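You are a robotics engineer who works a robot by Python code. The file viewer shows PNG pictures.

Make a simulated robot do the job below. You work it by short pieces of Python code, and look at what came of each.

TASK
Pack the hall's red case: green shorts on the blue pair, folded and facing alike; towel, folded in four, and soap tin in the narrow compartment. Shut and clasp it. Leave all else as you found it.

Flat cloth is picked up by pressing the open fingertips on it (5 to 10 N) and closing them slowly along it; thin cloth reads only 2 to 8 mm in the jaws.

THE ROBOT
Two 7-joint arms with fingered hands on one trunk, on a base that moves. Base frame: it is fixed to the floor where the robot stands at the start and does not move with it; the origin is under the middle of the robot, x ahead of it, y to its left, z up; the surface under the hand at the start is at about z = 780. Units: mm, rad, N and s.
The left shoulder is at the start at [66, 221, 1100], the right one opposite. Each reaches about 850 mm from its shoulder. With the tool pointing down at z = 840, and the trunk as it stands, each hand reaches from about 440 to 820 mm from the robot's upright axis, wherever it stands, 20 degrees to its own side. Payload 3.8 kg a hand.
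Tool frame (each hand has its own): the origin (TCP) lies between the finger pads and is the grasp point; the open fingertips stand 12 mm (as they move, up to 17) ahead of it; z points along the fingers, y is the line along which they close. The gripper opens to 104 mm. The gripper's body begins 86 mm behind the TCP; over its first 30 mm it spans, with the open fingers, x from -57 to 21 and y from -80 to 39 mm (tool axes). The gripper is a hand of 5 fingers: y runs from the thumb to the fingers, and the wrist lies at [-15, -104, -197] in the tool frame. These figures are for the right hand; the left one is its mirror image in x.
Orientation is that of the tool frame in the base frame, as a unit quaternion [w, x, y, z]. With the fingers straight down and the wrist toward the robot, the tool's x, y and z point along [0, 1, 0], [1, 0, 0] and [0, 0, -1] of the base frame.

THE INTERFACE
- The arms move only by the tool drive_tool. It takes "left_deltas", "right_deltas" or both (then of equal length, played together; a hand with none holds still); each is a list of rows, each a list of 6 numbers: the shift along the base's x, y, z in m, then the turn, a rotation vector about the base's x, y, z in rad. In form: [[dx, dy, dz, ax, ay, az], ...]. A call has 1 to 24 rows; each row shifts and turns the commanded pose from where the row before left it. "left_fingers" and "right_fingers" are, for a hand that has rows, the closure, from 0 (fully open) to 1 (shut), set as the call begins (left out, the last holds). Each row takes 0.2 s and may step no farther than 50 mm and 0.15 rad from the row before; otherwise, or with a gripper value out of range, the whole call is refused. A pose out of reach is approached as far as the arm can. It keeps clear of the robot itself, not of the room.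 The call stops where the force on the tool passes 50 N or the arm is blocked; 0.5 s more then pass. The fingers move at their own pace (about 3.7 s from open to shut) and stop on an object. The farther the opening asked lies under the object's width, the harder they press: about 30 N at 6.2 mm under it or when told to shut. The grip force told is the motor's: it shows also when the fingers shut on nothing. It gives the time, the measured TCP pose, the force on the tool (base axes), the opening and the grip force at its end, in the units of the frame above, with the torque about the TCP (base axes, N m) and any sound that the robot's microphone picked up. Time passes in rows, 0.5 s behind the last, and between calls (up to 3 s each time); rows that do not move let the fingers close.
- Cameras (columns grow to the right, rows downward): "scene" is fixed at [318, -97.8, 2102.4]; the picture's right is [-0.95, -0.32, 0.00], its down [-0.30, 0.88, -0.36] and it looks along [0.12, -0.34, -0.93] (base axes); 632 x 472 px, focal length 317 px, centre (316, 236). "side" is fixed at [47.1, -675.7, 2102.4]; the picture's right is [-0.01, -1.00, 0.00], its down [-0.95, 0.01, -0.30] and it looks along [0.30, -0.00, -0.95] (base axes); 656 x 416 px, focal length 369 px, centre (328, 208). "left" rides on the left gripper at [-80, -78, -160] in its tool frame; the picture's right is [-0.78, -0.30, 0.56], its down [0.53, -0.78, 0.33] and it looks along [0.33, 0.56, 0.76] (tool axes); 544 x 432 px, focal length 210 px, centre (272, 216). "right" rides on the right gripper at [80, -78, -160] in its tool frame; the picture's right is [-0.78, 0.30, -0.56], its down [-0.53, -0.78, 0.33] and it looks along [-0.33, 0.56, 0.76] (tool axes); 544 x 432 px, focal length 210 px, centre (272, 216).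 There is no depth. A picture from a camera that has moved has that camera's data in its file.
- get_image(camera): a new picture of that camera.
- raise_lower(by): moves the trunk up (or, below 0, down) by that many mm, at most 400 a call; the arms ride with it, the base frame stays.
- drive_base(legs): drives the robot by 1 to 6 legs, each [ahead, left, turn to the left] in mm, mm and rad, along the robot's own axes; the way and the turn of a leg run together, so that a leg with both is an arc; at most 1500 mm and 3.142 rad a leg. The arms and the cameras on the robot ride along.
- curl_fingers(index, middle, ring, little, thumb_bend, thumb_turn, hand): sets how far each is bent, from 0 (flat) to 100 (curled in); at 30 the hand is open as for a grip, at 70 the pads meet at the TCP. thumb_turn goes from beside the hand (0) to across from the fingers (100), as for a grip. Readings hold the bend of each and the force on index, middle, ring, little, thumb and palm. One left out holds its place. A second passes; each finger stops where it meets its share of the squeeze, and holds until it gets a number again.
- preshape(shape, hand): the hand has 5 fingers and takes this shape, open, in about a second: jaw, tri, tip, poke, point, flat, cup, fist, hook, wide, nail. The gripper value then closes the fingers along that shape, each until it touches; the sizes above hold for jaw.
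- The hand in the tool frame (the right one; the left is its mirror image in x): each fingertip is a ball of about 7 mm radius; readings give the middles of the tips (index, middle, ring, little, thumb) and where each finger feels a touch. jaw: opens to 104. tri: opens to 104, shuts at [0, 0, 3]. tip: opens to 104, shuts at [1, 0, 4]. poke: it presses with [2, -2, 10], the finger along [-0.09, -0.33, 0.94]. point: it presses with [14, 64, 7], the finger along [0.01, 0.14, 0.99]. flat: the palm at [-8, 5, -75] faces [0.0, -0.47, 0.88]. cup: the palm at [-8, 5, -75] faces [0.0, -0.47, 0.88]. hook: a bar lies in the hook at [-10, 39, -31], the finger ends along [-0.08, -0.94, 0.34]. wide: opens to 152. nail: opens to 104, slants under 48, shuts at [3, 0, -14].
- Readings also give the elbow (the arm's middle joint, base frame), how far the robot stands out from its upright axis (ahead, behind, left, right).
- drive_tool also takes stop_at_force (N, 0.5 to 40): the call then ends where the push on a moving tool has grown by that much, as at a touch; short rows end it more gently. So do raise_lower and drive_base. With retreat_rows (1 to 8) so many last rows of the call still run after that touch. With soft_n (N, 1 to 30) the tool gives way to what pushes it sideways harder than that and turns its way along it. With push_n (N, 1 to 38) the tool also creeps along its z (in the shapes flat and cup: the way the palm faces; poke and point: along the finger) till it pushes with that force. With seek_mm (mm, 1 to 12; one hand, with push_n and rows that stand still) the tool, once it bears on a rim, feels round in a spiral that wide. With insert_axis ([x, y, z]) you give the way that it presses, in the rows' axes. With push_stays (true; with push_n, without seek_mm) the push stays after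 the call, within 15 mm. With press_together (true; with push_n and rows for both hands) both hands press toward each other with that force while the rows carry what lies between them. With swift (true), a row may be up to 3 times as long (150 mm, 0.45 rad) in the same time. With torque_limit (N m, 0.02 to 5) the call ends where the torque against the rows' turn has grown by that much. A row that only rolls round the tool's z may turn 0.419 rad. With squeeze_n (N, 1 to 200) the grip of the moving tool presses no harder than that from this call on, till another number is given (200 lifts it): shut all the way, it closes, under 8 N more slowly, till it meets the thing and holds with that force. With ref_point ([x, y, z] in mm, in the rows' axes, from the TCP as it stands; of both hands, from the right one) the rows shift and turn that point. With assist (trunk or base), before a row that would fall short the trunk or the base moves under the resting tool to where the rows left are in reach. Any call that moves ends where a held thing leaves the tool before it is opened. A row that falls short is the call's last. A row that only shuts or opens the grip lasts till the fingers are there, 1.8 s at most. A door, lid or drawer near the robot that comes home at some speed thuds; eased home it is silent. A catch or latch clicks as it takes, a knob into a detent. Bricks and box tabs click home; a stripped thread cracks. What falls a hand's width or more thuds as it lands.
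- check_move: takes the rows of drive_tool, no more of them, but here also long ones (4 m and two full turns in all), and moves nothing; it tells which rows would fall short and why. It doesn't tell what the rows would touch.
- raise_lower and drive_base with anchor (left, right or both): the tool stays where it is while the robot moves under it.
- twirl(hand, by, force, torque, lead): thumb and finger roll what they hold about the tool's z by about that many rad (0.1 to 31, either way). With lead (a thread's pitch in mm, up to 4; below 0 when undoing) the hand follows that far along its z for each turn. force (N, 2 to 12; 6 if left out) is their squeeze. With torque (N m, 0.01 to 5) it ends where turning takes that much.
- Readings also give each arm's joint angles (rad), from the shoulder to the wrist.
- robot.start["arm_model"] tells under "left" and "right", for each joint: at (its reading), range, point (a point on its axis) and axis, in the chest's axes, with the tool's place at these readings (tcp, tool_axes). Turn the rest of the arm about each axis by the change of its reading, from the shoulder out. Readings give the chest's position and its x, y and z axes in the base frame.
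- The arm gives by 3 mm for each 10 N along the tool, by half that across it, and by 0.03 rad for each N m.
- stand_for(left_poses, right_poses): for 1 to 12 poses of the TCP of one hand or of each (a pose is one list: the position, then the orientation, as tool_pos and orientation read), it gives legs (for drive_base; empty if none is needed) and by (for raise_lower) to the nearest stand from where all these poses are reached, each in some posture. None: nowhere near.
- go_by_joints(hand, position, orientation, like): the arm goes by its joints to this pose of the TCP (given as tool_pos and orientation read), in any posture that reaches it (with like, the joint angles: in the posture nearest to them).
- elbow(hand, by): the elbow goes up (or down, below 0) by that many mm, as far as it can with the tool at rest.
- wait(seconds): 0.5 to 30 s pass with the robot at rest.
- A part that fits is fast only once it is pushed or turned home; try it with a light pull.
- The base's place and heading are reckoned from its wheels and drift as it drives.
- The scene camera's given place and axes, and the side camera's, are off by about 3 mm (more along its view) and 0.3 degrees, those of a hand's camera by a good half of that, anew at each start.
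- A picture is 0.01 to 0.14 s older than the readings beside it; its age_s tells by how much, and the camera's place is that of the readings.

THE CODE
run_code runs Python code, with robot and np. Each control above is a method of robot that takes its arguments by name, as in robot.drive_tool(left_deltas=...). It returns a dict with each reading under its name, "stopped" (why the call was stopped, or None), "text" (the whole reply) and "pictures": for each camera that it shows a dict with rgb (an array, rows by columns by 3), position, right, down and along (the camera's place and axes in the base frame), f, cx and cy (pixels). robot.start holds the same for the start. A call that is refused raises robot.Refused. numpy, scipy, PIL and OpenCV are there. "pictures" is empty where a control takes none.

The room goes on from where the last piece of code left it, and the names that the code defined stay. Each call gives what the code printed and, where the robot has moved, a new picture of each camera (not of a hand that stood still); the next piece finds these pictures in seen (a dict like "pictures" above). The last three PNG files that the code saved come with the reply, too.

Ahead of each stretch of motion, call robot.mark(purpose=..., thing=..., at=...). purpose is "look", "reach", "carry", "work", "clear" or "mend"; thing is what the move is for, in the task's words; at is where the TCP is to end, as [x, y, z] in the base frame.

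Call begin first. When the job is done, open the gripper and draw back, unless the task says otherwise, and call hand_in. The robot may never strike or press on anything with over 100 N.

Request:
begin()

```text
The code runs in /workdir/runs/start0.
time_s: 0.0
left_tool_pos: [512.2, 160.7, 990.4]
left_orientation: [0.004, 0.706, 0.708, 0.003]
left_wrist_force: [0.0, 0.0, 0.0]
left_wrist_torque: [0.0, 0.0, 0.0]
left_finger_gap: 103.7
left_gripper_force: 0.0
left_shape: jaw
left_bend: [30.0, 30.0, 30.0, 30.0, 30.0, 97.0]
left_finger forces: [0.1, 0.0, 0.0, 0.0, 0.0, 0.1]
left_fingertips: [[-5.6, 58.5, 2.4], [11.0, 59.2, 4.2], [27.5, 59.7, -0.1], [42.3, 56.2, -18.4], [0.0, -59.5, 1.3]]
left_joint angles: [1.012, 0.503, -0.415, 2.129, 0.585, -2.005, 0.661]
left_elbow: [275.0, 350.8, 941.0]
right_tool_pos: [445.6, -229.7, 956.2]
right_orientation: [0.002, 0.71, 0.705, 0.001]
right_wrist_force: [0.0, 0.0, 0.0]
right_wrist_torque: [0.0, 0.0, 0.0]
right_finger_gap: 103.7
right_gripper_force: 0.1
right_shape: jaw
right_bend: [30.0, 30.0, 30.0, 30.0, 30.0, 97.0]
right_finger forces: [0.0, 0.1, 0.0, 0.0, 0.1, 0.0]
right_fingertips: [[5.9, 57.7, 3.0], [-10.9, 59.1, 4.4], [-28.3, 59.1, 0.3], [-42.5, 56.9, -18.9], [-0.5, -59.0, 1.6]]
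right_joint angles: [0.672, 0.852, -0.162, 2.407, 0.819, -1.864, 0.721]
right_elbow: [181.0, -438.2, 939.0]
trunk travel left (down, up): [-183.0, 273.0]
robot x, y, heading: [-1.1, -1.3, -0.003]
stands out: [590.0, 320.0, 420.0, 520.0]
chest position: [26.7, -0.1, 1107.8]
chest axes: [[0.9808, 0.0, -0.1951], [0.0, 1.0, 0.0], [0.1951, 0.0, 0.9808]]
at 0 s; pictures: scene, right, left, side
```

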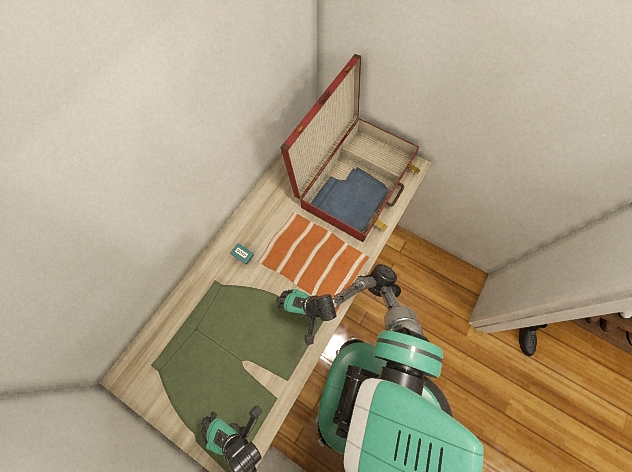

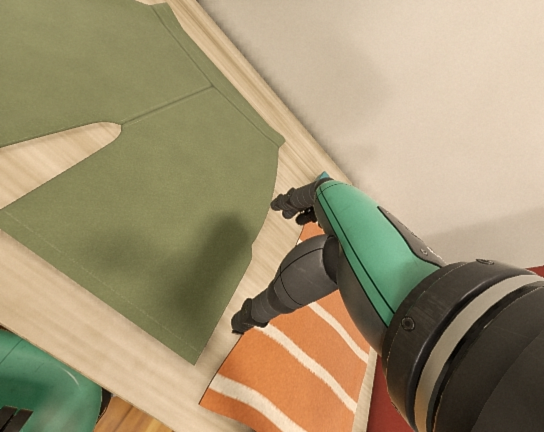

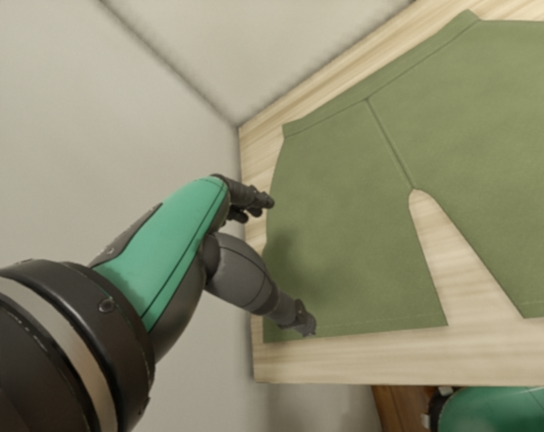

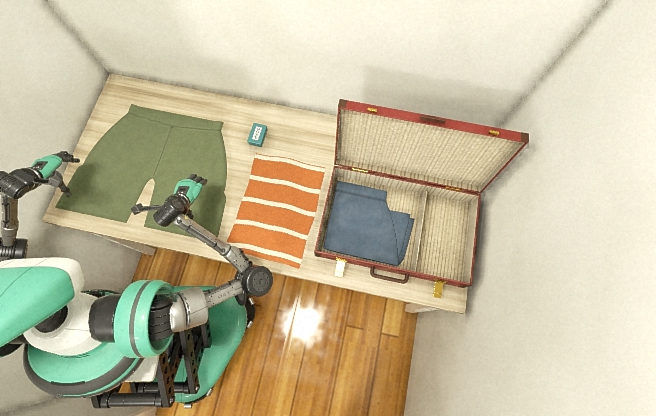

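```python
import numpy as np, cv2
from PIL import Image
print(robot.start.keys())
pics = robot.start['pictures']
for k,p in pics.items():
    print(k, {kk:(v if kk!='rgb' else v.shape) for kk,v in p.items()})
def up(p, box, s, name):
    x0,y0,x1,y1=box
    im=Image.fromarray(p['rgb'][y0:y1,x0:x1]).resize(((x1-x0)*s,(y1-y0)*s),Image.LANCZOS)
    im.save(name)
up(pics['side'],(300,80,550,330),5,'a.png')
up(pics['scene'],(260,40,450,260),5,'b.png')
up(pics['side'],(30,60,340,290),4,'c.png')
print(robot.start['arm_model'])
```

```text
dict_keys(['stopped', 'text', 'time_s', 'left_tool_pos', 'left_orientation', 'left_wrist_force', 'left_wrist_torque', 'left_finger_gap', 'left_gripper_force', 'left_shape', 'left_bend', 'left_finger forces', 'left_fingertips', 'left_joint angles', 'left_elbow', 'right_tool_pos', 'right_orientation', 'right_wrist_force', 'right_wrist_torque', 'right_finger_gap', 'right_gripper_force', 'right_shape', 'right_bend', 'right_finger forces', 'right_fingertips', 'right_joint angles', 'right_elbow', 'trunk travel left (down, up)', 'robot x, y, heading', 'stands out', 'chest position', 'chest axes', 'pictures', 'arm_model'])
scene {'position': array([ 318. ,  -97.8, 2102.4]), 'right': array([-0.9461, -0.3239,  0.    ]), 'down': array([-0.3019,  0.8819, -0.3622]), 'along': array([ 0.1173, -0.3427, -0.9321]), 'f': 317.1, 'cx': 316.0, 'cy': 236.0, 'age_s': 0.055, 'rgb': (472, 632, 3)}
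right {'position': array([ 367.6, -148.6, 1115.2]), 'right': array([ 0.2874, -0.7783,  0.5583]), 'down': array([-0.7794, -0.5288, -0.3361]), 'along': array([ 0.5568, -0.3385, -0.7586]), 'f': 210.3, 'cx': 272.0, 'cy': 216.0, 'age_s': 0.035, 'rgb': (432, 544, 3)}
left {'position': array([ 433.3,   79.9, 1150.6]), 'right': array([-0.2897, -0.7774, -0.5583]), 'down': array([-0.775 ,  0.5329, -0.3398]), 'along': array([ 0.5616,  0.3343, -0.7569]), 'f': 210.3, 'cx': 272.0, 'cy': 216.0, 'age_s': 0.049, 'rgb': (432, 544, 3)}
side {'position': array([  47.1, -675.7, 2102.4]), 'right': array([-0.0091, -1.    ,  0.    ]), 'down': array([-0.9539,  0.0086, -0.2999]), 'along': array([ 0.2999, -0.0027, -0.954 ]), 'f': 368.9, 'cx': 328.0, 'cy': 208.0, 'age_s': 0.079, 'rgb': (416, 656, 3)}
{'left': {'at': [1.01299, 0.50213, -0.41504, 2.12948, 0.58416, -2.00521, 0.66183], 'range': [[-1.15192, 2.96706], [-0.40143, 2.56563], [-2.56563, 2.56563], [0.03491, 2.51327], [-2.86234, 2.86234], [-2.00713, 2.00713], [-3.00197, 3.00197]], 'point': [[39.7, 152.1, 0.2], [39.7, 221.1, 0.2], [104.8, 263.3, -40.4], [276.1, 351.2, -115.3], [321.3, 299.5, -30.6], [356.0, 175.8, 151.7], [397.4, 175.7, 115.4]], 'axis': [[0.0, -1.0, 0.0], [0.5291, 0.0, 0.8485], [-0.7438, -0.4812, 0.4638], [0.1603, -0.8022, -0.5751], [-0.156, 0.5548, -0.8173], [-0.4038, -0.7909, -0.4598], [-0.7521, 0.0008, 0.6591]], 'slides': [False, False, False, False, False, False, False], 'tcp': [498.6, 160.5, -20.1], 'tool_axes': [[-0.0016, 1.0, -0.0029], [0.979, 0.0021, 0.204], [0.204, -0.0026, -0.979]]}, 'right': {'at': [0.67125, 0.85155, -0.16301, 2.40663, 0.81804, -1.86366, 0.72065], 'range': [[-1.15192, 2.96706], [-0.40143, 2.56563], [-2.56563, 2.56563], [0.03491, 2.51327], [-2.86234, 2.86234], [-2.00713, 2.00713], [-3.00197, 3.00197]],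 'point': [[39.7, -152.1, 0.2], [39.7, -221.1, 0.2], [75.6, -287.0, -45.0], [184.5, -437.6, -135.1], [239.0, -384.1, -57.3], [298.0, -243.6, 105.6], [339.3, -243.9, 69.2]], 'axis': [[0.0, -1.0, 0.0], [-0.7828, 0.0, -0.6222], [0.41, -0.7523, -0.5158], [-0.3349, -0.6501, 0.6821], [0.2647, 0.6298, 0.7303], [0.4311, -0.7547, 0.4946], [0.7494, -0.0058, -0.6621]], 'slides': [False, False, False, False, False, False, False], 'tcp': [440.0, -229.7, -66.8], 'tool_axes': [[0.0076, 1.0, 0.0], [0.9797, -0.0075, 0.2001], [0.2001, -0.0016, -0.9798]]}}
at 0 s; pictures: a.png, b.png, c.png
```

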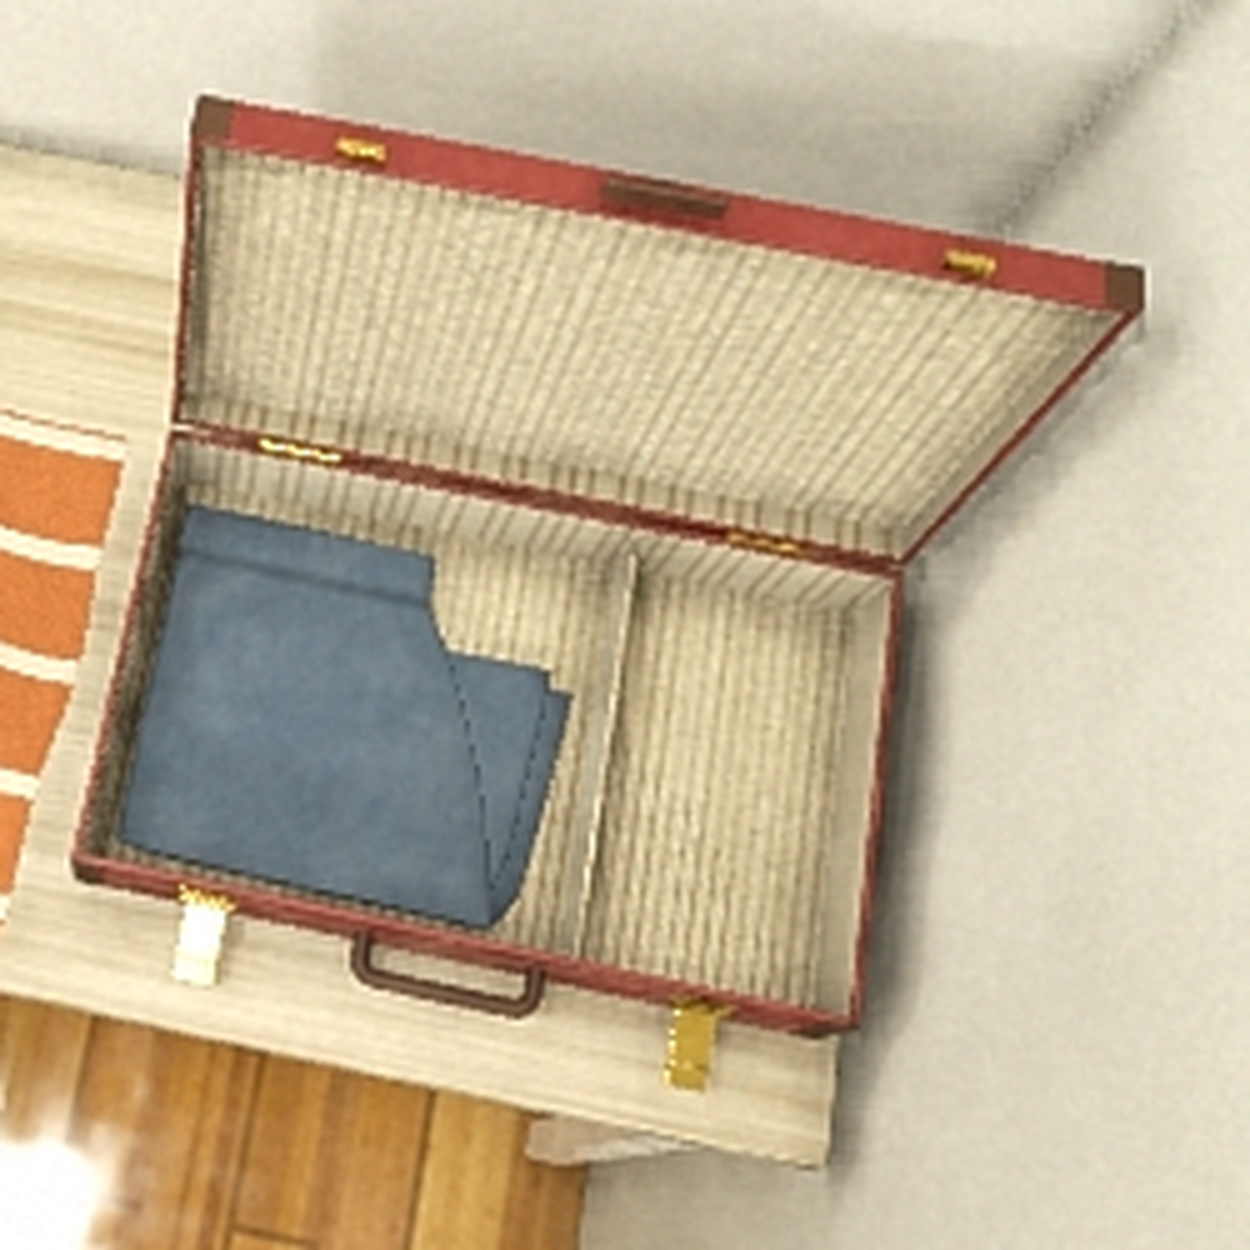

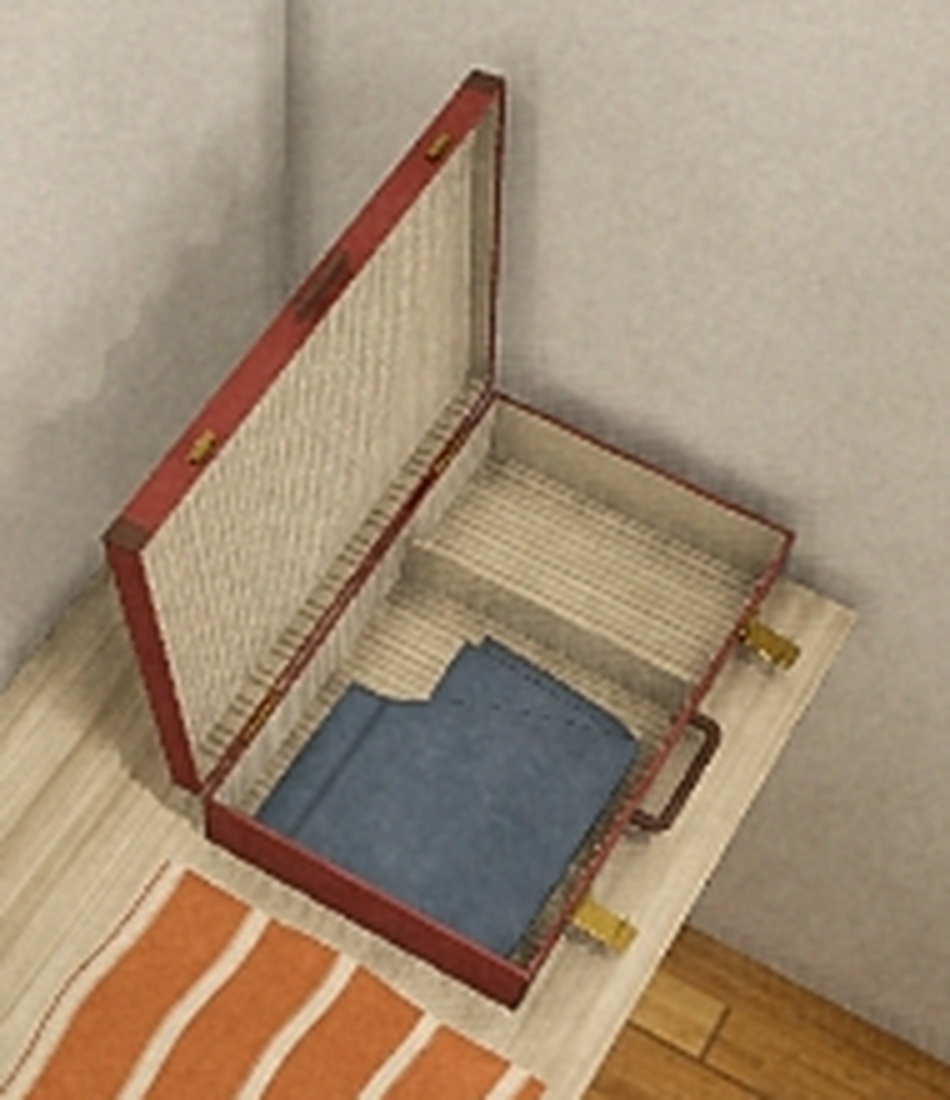

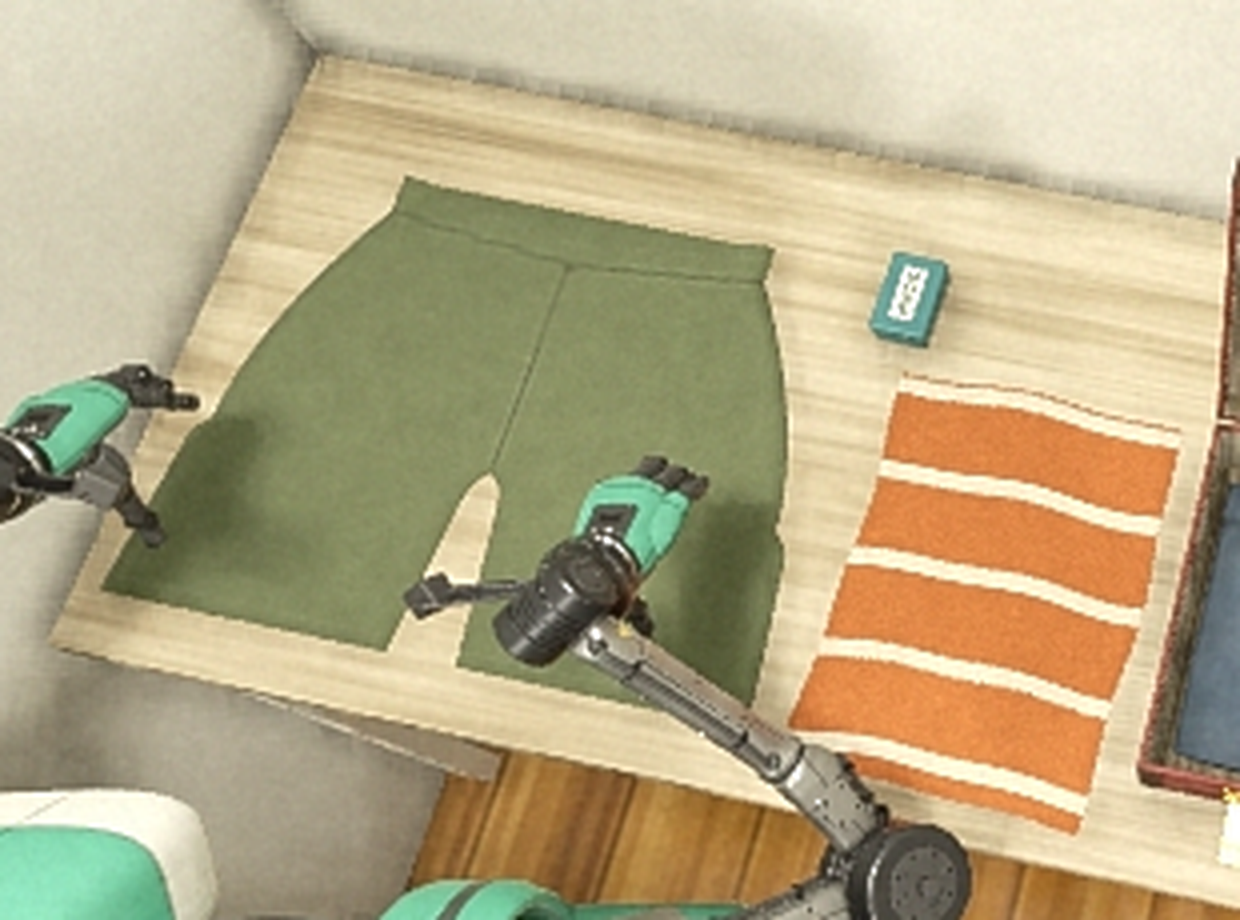

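```python
def proj(p,X):
    X=np.asarray(X,float); d=X-p['position']
    z=d@p['along']
    return np.stack([p['cx']+p['f']*(d@p['right'])/z, p['cy']+p['f']*(d@p['down'])/z],-1)
def ray(p,u,v):
    d=p['along']+p['right']*(u-p['cx'])/p['f']+p['down']*(v-p['cy'])/p['f']
    return d/np.linalg.norm(d)
def hit(p,u,v,z):
    d=ray(p,u,v); t=(z-p['position'][2])/d[2]
    return p['position']+t*d
def tri(obs):
    A=np.zeros((3,3));b=np.zeros(3)
    for p,u,v in obs:
        d=ray(p,u,v);M=np.eye(3)-np.outer(d,d);A+=M;b+=M@p['position']
    X=np.linalg.solve(A,b)
    res=[np.linalg.norm(np.cross(X-p['position'],ray(p,u,v))) for p,u,v in obs]
    return X.round(1),np.round(res,1)
def ortho(p,z,xr,yr,s=1.0,name=None,grid=50):
    # picture: up = +x, left = +y
    xs=np.arange(xr[1],xr[0],-1/s); ys=np.arange(yr[1],yr[0],-1/s)
    Y,X=np.meshgrid(ys,xs)
    P=np.stack([X,Y,np.full_like(X,z)],-1)
    uv=proj(p,P).astype(np.float32)
    behind=((P-p['position'])@p['along'])<=0
    im=cv2.remap(p['rgb'],uv[...,0]-0.5,uv[...,1]-0.5,cv2.INTER_CUBIC)
    im[behind]=0
    im=np.ascontiguousarray(im)
    if grid:
        ov=im.copy()
        for x in np.arange(np.ceil(xr[0]/grid)*grid,xr[1],grid):
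            r=int((xr[1]-x)*s); cv2.line(ov,(0,r),(im.shape[1],r),(0,0,255),1); cv2.putText(im,str(int(x)),(2,r-2),0,0.4,(0,0,160),1)
        for y in np.arange(np.ceil(yr[0]/grid)*grid,yr[1],grid):
            c=int((yr[1]-y)*s); cv2.line(ov,(c,0),(c,im.shape[0]),(0,0,255),1); cv2.putText(im,str(int(y)),(c+2,12),0,0.4,(0,0,160),1)
        im=cv2.addWeighted(im,0.8,ov,0.2,0)
    if name: Image.fromarray(im).save(name)
    return im
ortho(pics['side'],780,(50,1100),(-1300,450),0.9,'a.png',100)
ortho(pics['scene'],780,(50,1100),(-1300,450),0.9,'b.png',100)
S,C=pics['side'],pics['scene']
print('table corners', [hit(S,u,v,780).round() for u,v in [(110,74),(43,221),(465,313)]],[hit(C,u,v,780).round() for u,v in [(101,383),(431.5,162)]])
```

```text
table corners [array([1067.,  240.,  780.]), array([422., 380., 780.]), array([   79., -1149.,   780.])] [array([1062.,  246.,  780.]), array([   73., -1138.,   780.])]
at 0 s; pictures: a.png, b.png
```

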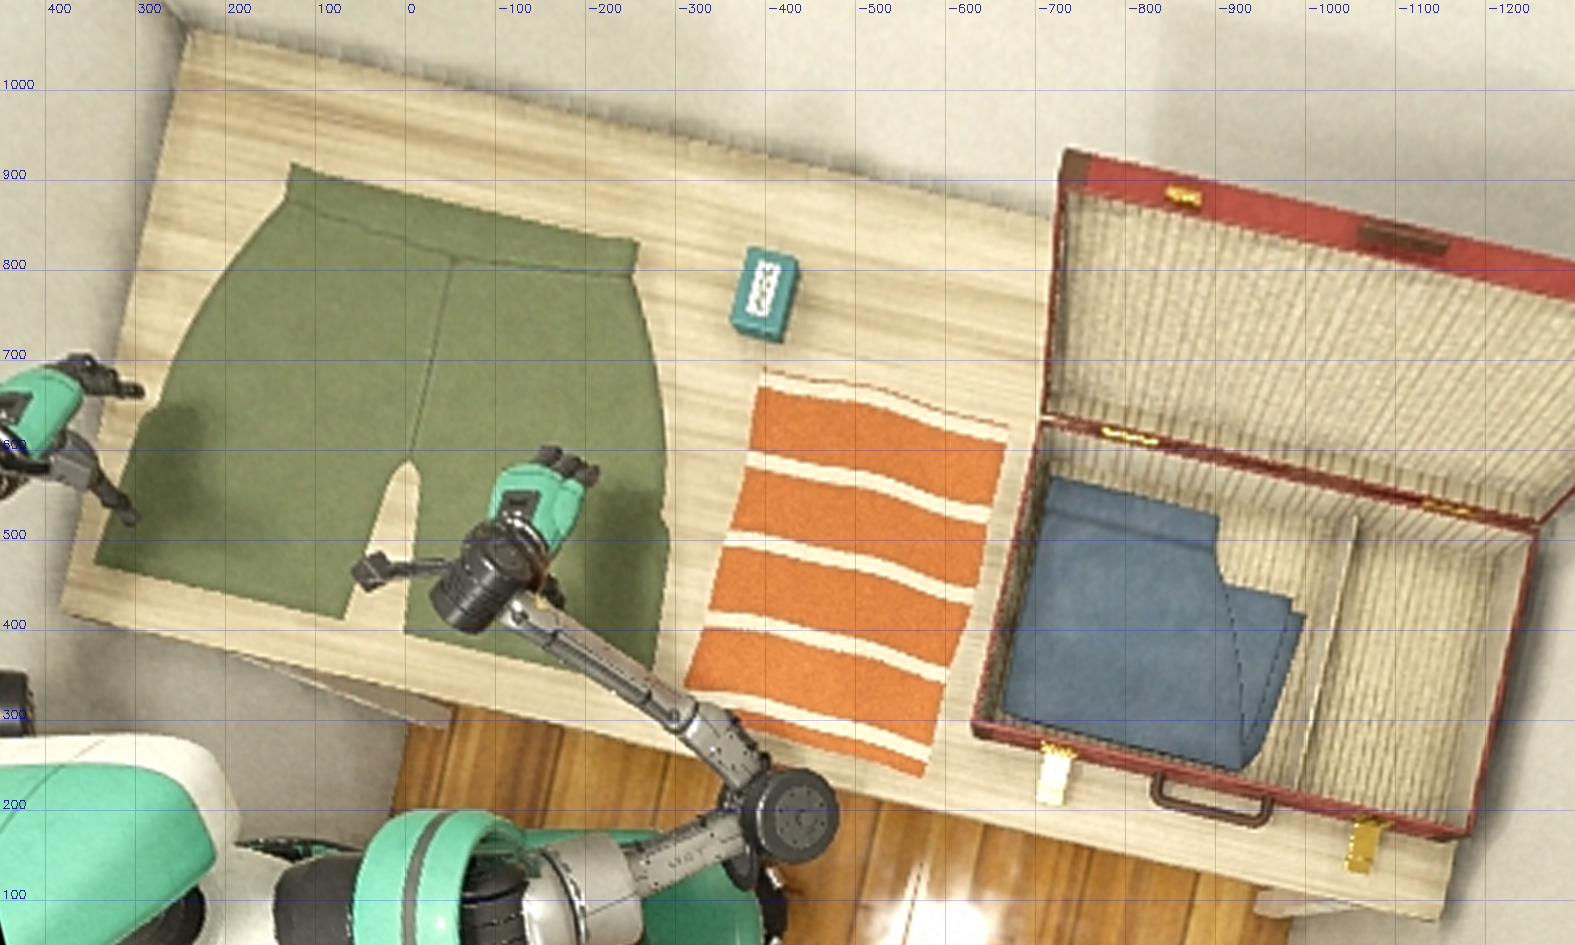

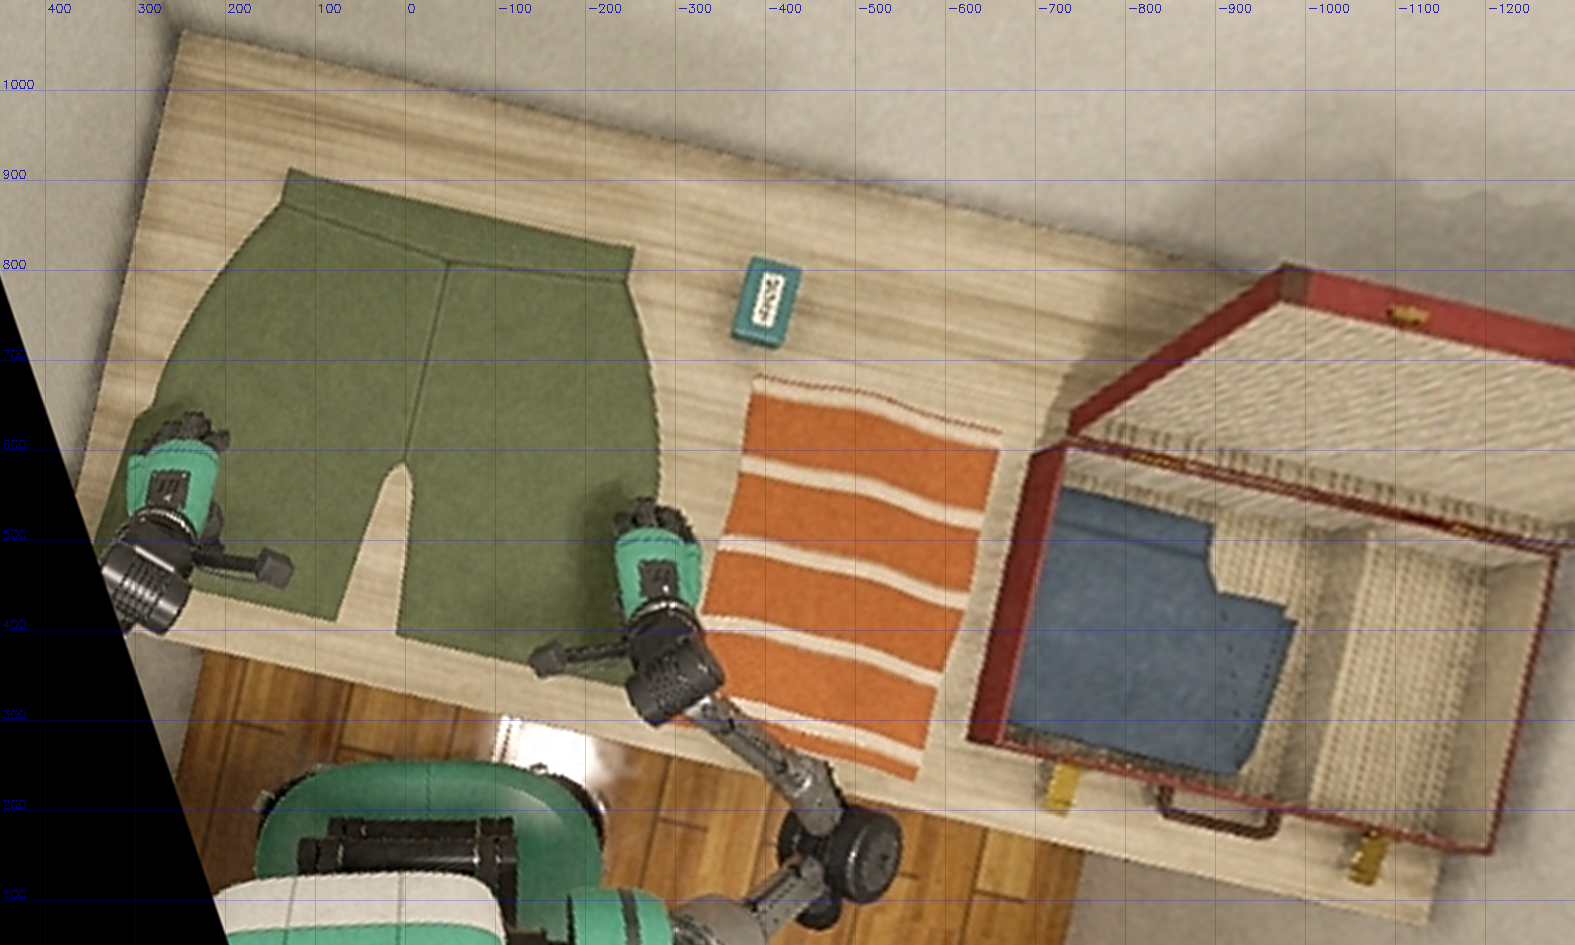

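```python
import datetime
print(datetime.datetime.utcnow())
def getp(cam,n=1):
    acc=None
    for i in range(n):
        r=robot.get_image(camera=cam)
        p=r['pictures'][cam] if 'pictures' in r else r
        acc=p['rgb'].astype(float) if acc is None else acc+p['rgb']
    p=dict(p); p['rgb']=np.clip(acc/n,0,255).round().astype(np.uint8); return p
S=getp('side',6); C=getp('scene',6)
S0,C0=S,C
TH=-0.2207
RT=np.array([[np.cos(TH),-np.sin(TH),0],[np.sin(TH),np.cos(TH),0],[0,0,1]])  # table->base
def T2B(v): return np.asarray(v,float)@RT.T
def B2T(v): return np.asarray(v,float)@RT
def tcam(p):
    q=dict(p)
    for k in ('position','right','down','along'): q[k]=B2T(p[k])
    return q
ortho(tcam(S),782,(300,1000),(-250,480),1.7,'a.png',50)
ortho(tcam(S),790,(300,800),(-1150,-200),1.7,'b.png',50)
ortho(tcam(C),790,(300,800),(-1150,-200),1.7,'c.png',50)
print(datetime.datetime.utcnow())
```

```text
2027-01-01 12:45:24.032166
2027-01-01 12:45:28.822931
at 0 s; pictures: a.png, b.png, c.png
```

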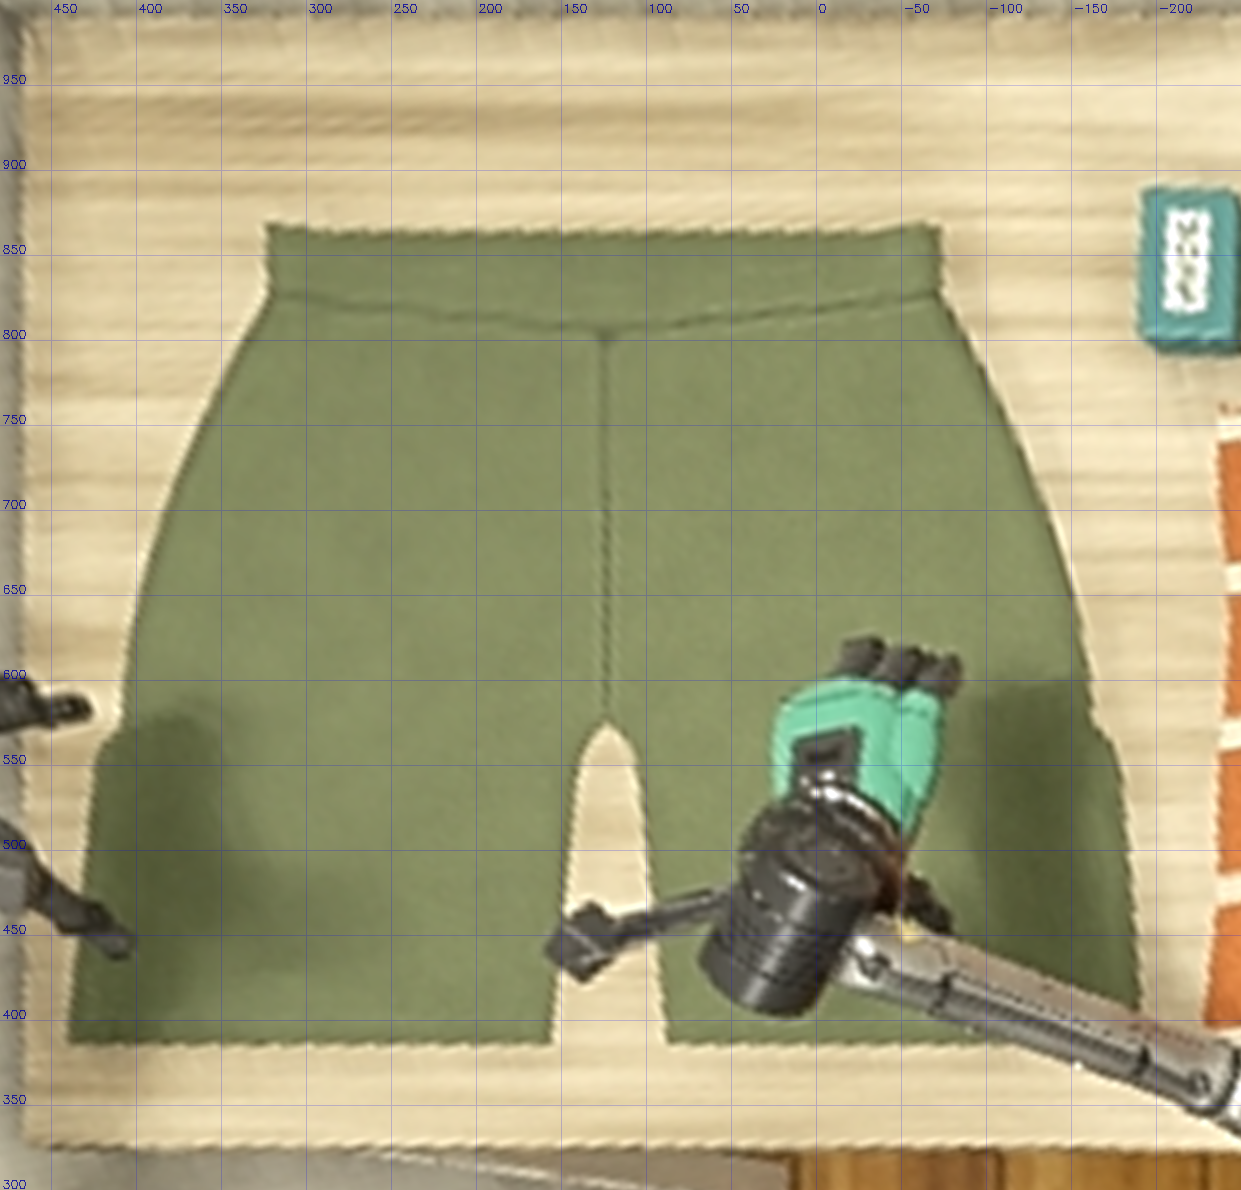

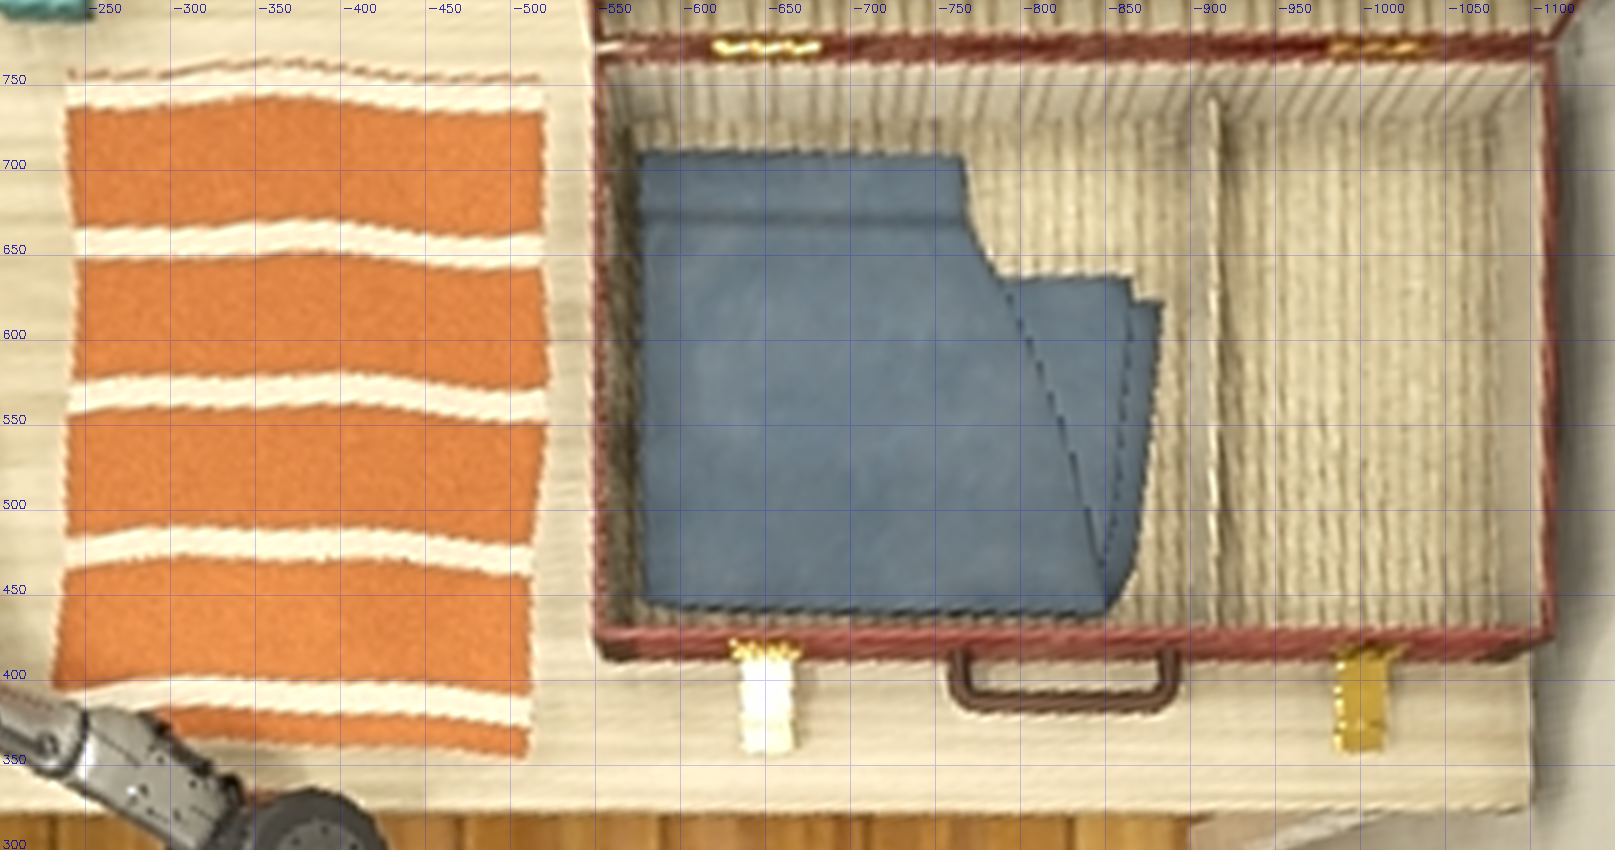

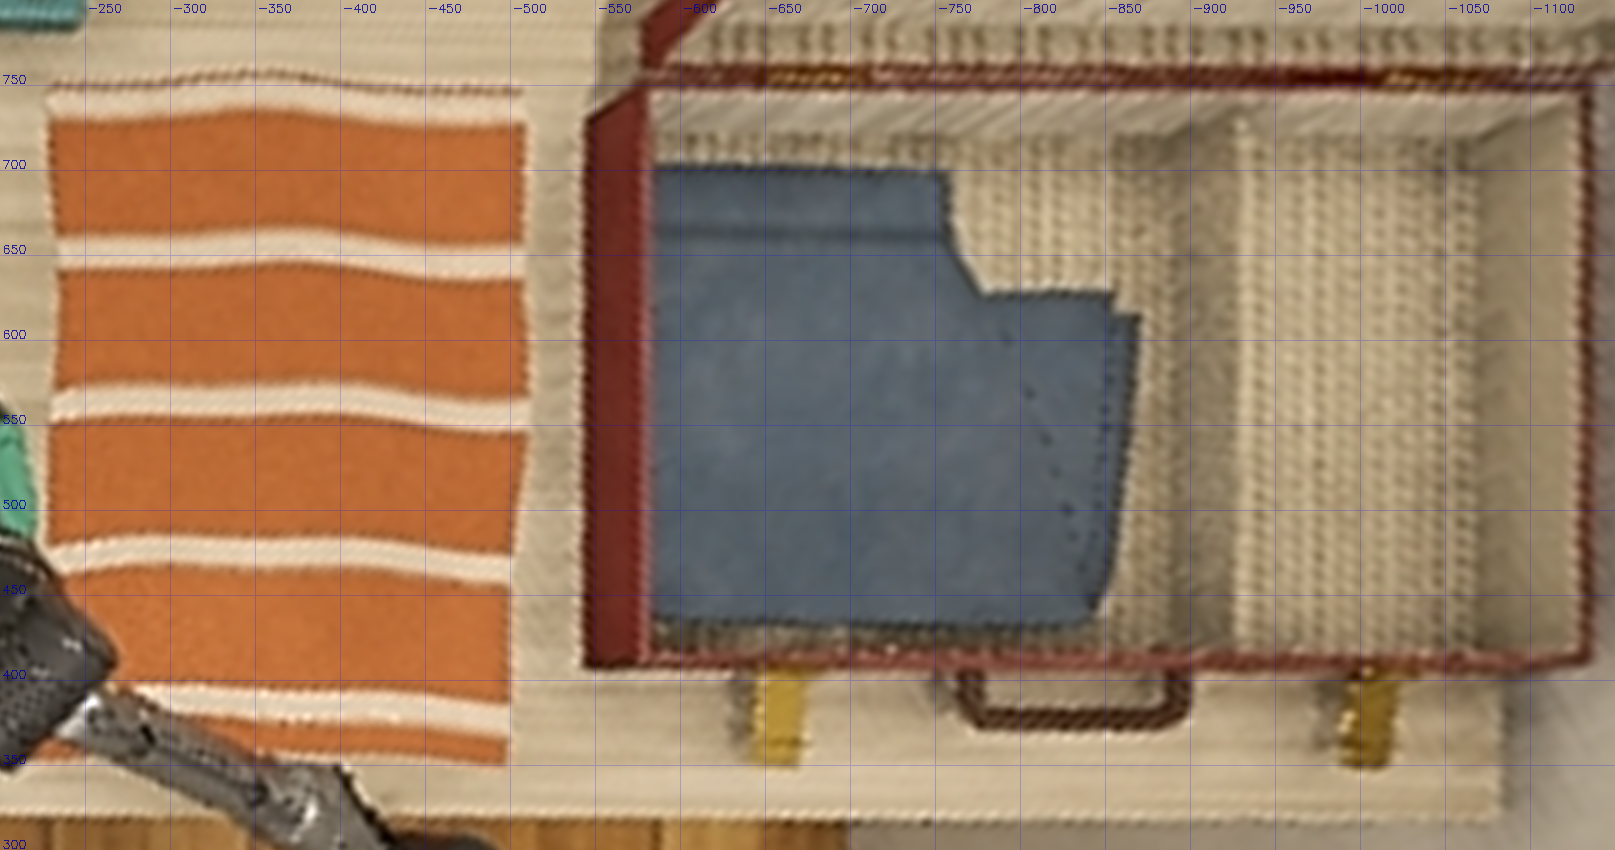

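```python
from scipy.spatial.transform import Rotation as Rot
from scipy.optimize import least_squares
def sv(x,y): return (S,300+x/5,80+y/5)
def cv_(x,y): return (C,260+x/5,40+y/5)
feat={'rim near left':((75,858),(527,975)),'rim near right':((860,1020),(795,535)),'rim far left':((172,432),(207,797)),'rim far right':((903,570),(497,393)),
'lid top-left inner':((195,143),(140,550)),'lid top-left outer':((200,96),(104,540)),'lid top-right inner':((1143,312),(503,78)),'lid top-right outer':((1143,268),(472,70)),
'catch L':((362,150),(202,447)),'catch R':((970,264),(438,148)),'clasp L tip':((195,982),(630,940)),'clasp R tip':((686,1088),(792,660)),'clasp L root':((208,900),(580,910)),'clasp R root':((698,1008),(748,632)),
'divider far top':((635,555),(412,542)),'blue waist R':((433,556),(355,683)),'blue hem':((572,693),(488,636)),'blue near R':((492,925),(640,742)),'lid grip':((665,198),(322,285)),'handle mid':((440,995),(690,778)),'table NR':((826,1168),(857,612))}
for k,(a,b) in feat.items():
    X,res=tri([sv(*a),cv_(*b)]); print(k,B2T(X).round(),res)
AM=robot.start['arm_model']
def fk(hand,q):
    m=AM[hand]; R=np.eye(3); t=np.zeros(3); pts=[]
    for i in range(7):
        p=np.array(m['point'][i]); ax=np.array(m['axis'][i]); ax=ax/np.linalg.norm(ax)
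        pts.append(R@p+t)
        Ri=Rot.from_rotvec(ax*(q[i]-m['at'][i])).as_matrix()
        t=R@(p-Ri@p)+t; R=R@Ri
    return R@np.array(m['tcp'])+t, R@np.array(m['tool_axes']).T, np.array(pts)
up(S,(0,200,300,416),4,'a.png'); up(C,(280,240,632,472),3,'b.png')
up(pics['left'],(200,0,544,432),3,'c.png')
import inspect
print([m for m in dir(robot) if not m.startswith('_')])
```

```text
rim near left [ 413. -555.  850.] [3.1 3.1]
rim near right [  414. -1093.   843.] [7.2 7.2]
rim far left [ 735. -555.  854.] [3.8 3.8]
rim far right [  738. -1090.   849.] [8. 8.]
lid top-left inner [ 773. -556. 1180.] [2.2 2.2]
lid top-left outer [ 803. -552. 1178.] [4.5 4.5]
lid top-right inner [  778. -1092.  1178.] [3.9 3.9]
lid top-right outer [  806. -1091.  1174.] [5.1 5.1]
catch L [ 783. -650. 1186.] [3.8 3.8]
catch R [ 783. -993. 1183.] [4.7 4.7]
clasp L tip [ 354. -653.  802.] [3.1 3.1]
clasp R tip [ 354. -998.  795.] [3.6 3.6]
clasp L root [ 407. -649.  816.] [5.7 5.7]
clasp R root [ 406. -995.  809.] [6. 6.]
divider far top [ 725. -907.  823.] [3.4 3.4]
blue waist R [ 705. -764.  784.] [6.2 6.2]
blue hem [ 623. -884.  774.] [6.1 6.1]
blue near R [ 440. -853.  778.] [4.3 4.3]
lid grip [ 786. -821. 1189.] [4.2 4.2]
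handle mid [ 380. -820.  814.] [2.6 2.6]
table NR [  324. -1110.   759.] [4.6 4.6]
['Refused', 'start']
at 0 s; pictures: a.png, b.png, c.png
```

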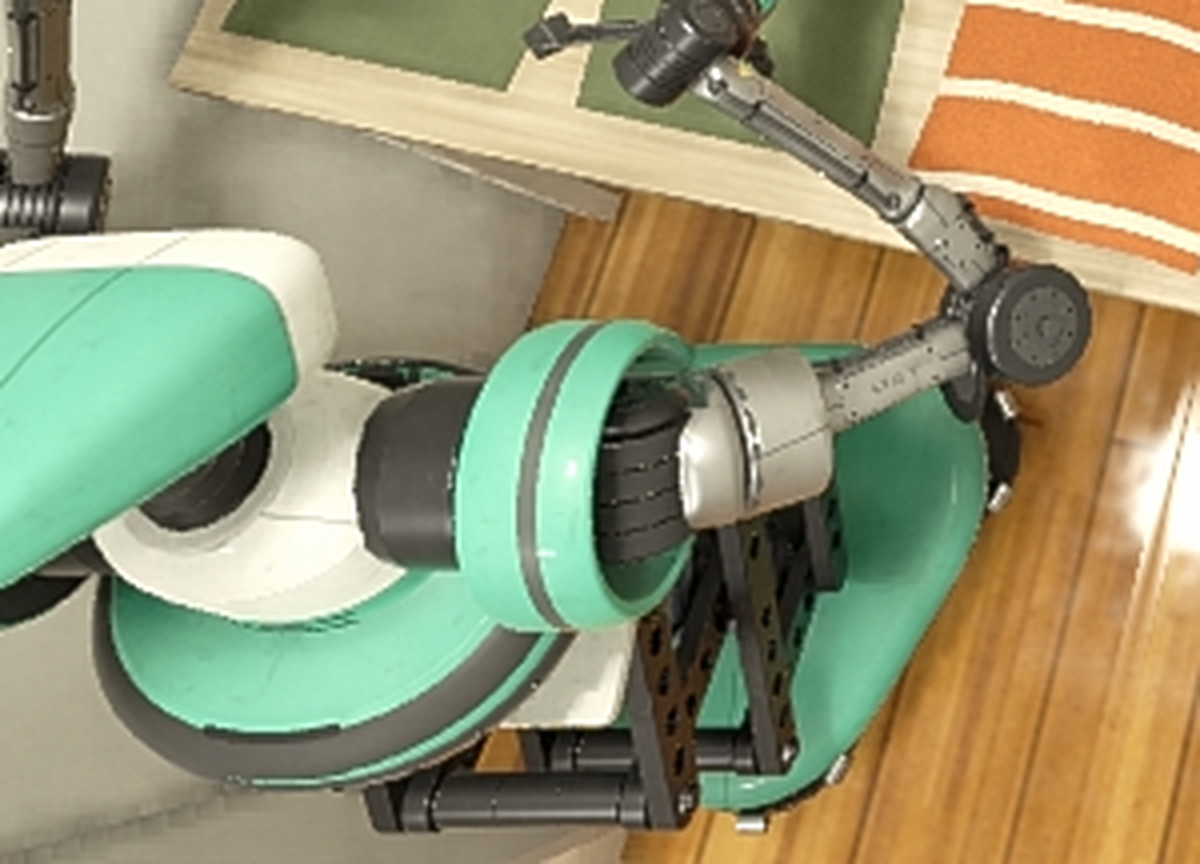

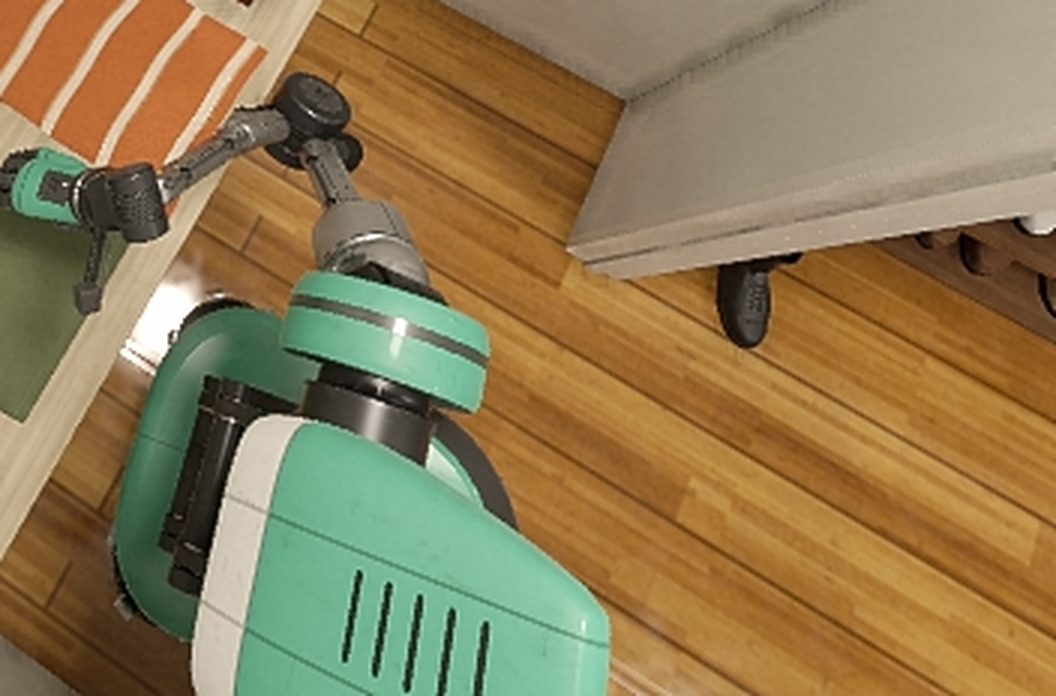

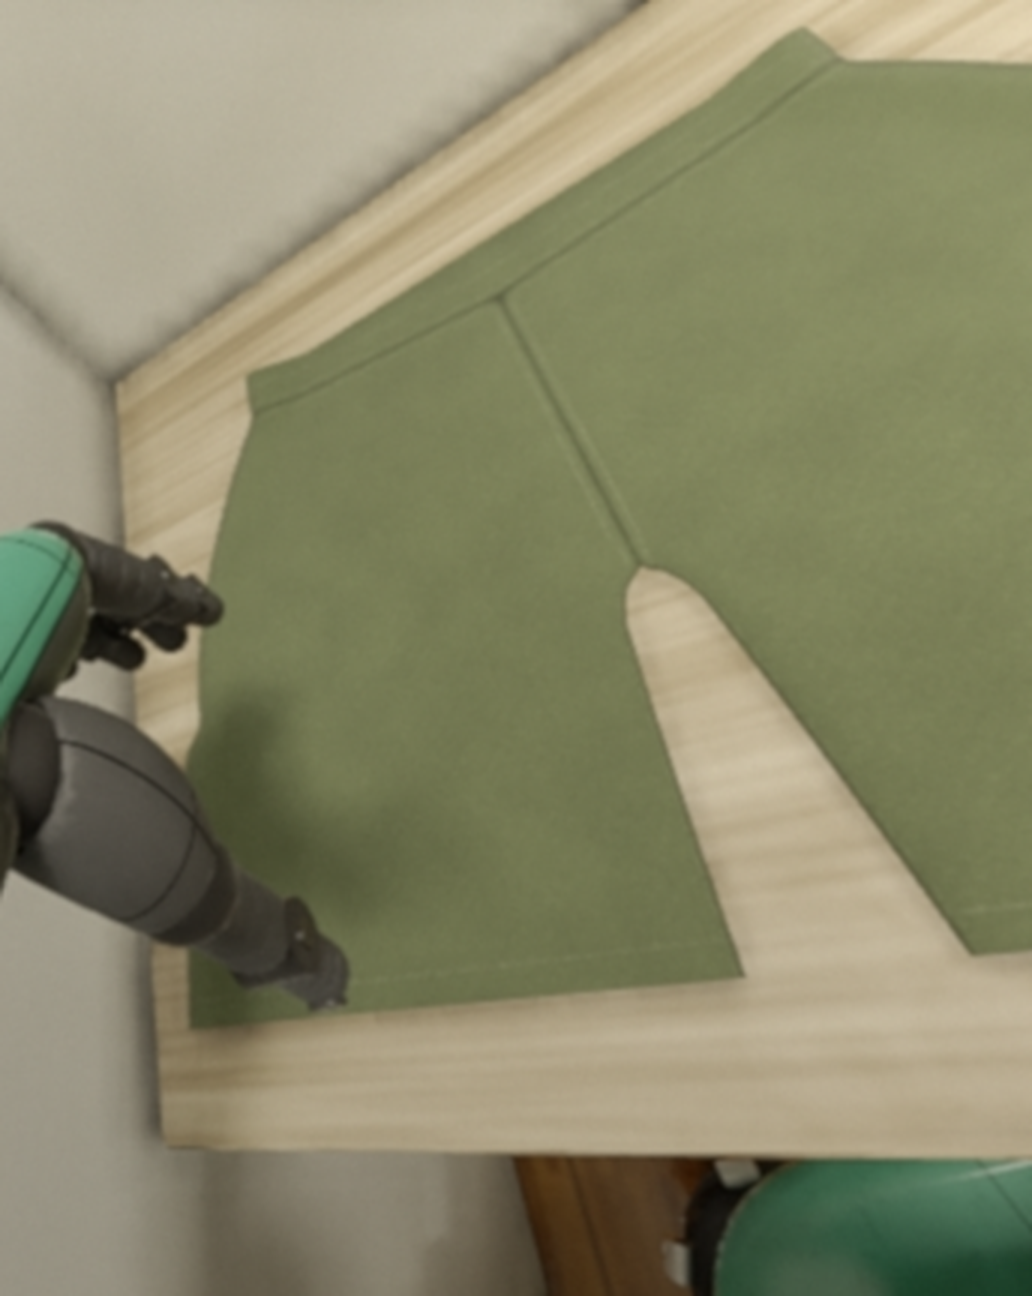

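```python
a=ortho(tcam(C),0,(-1200,600),(-1400,600),0.45,None,100); b=ortho(tcam(S),0,(-1200,600),(-1400,600),0.45,None,100)
Image.fromarray(np.hstack([a,b])).save('a.png')
L0=getp('left',3); R0=getp('right',3)
ortho(tcam(L0),782,(300,1000),(-250,480),1.5,'b.png',50)
ortho(tcam(R0),782,(300,1000),(-550,330),1.3,'c.png',50)
```

```text
at 0 s; pictures: a.png, b.png, c.png
```

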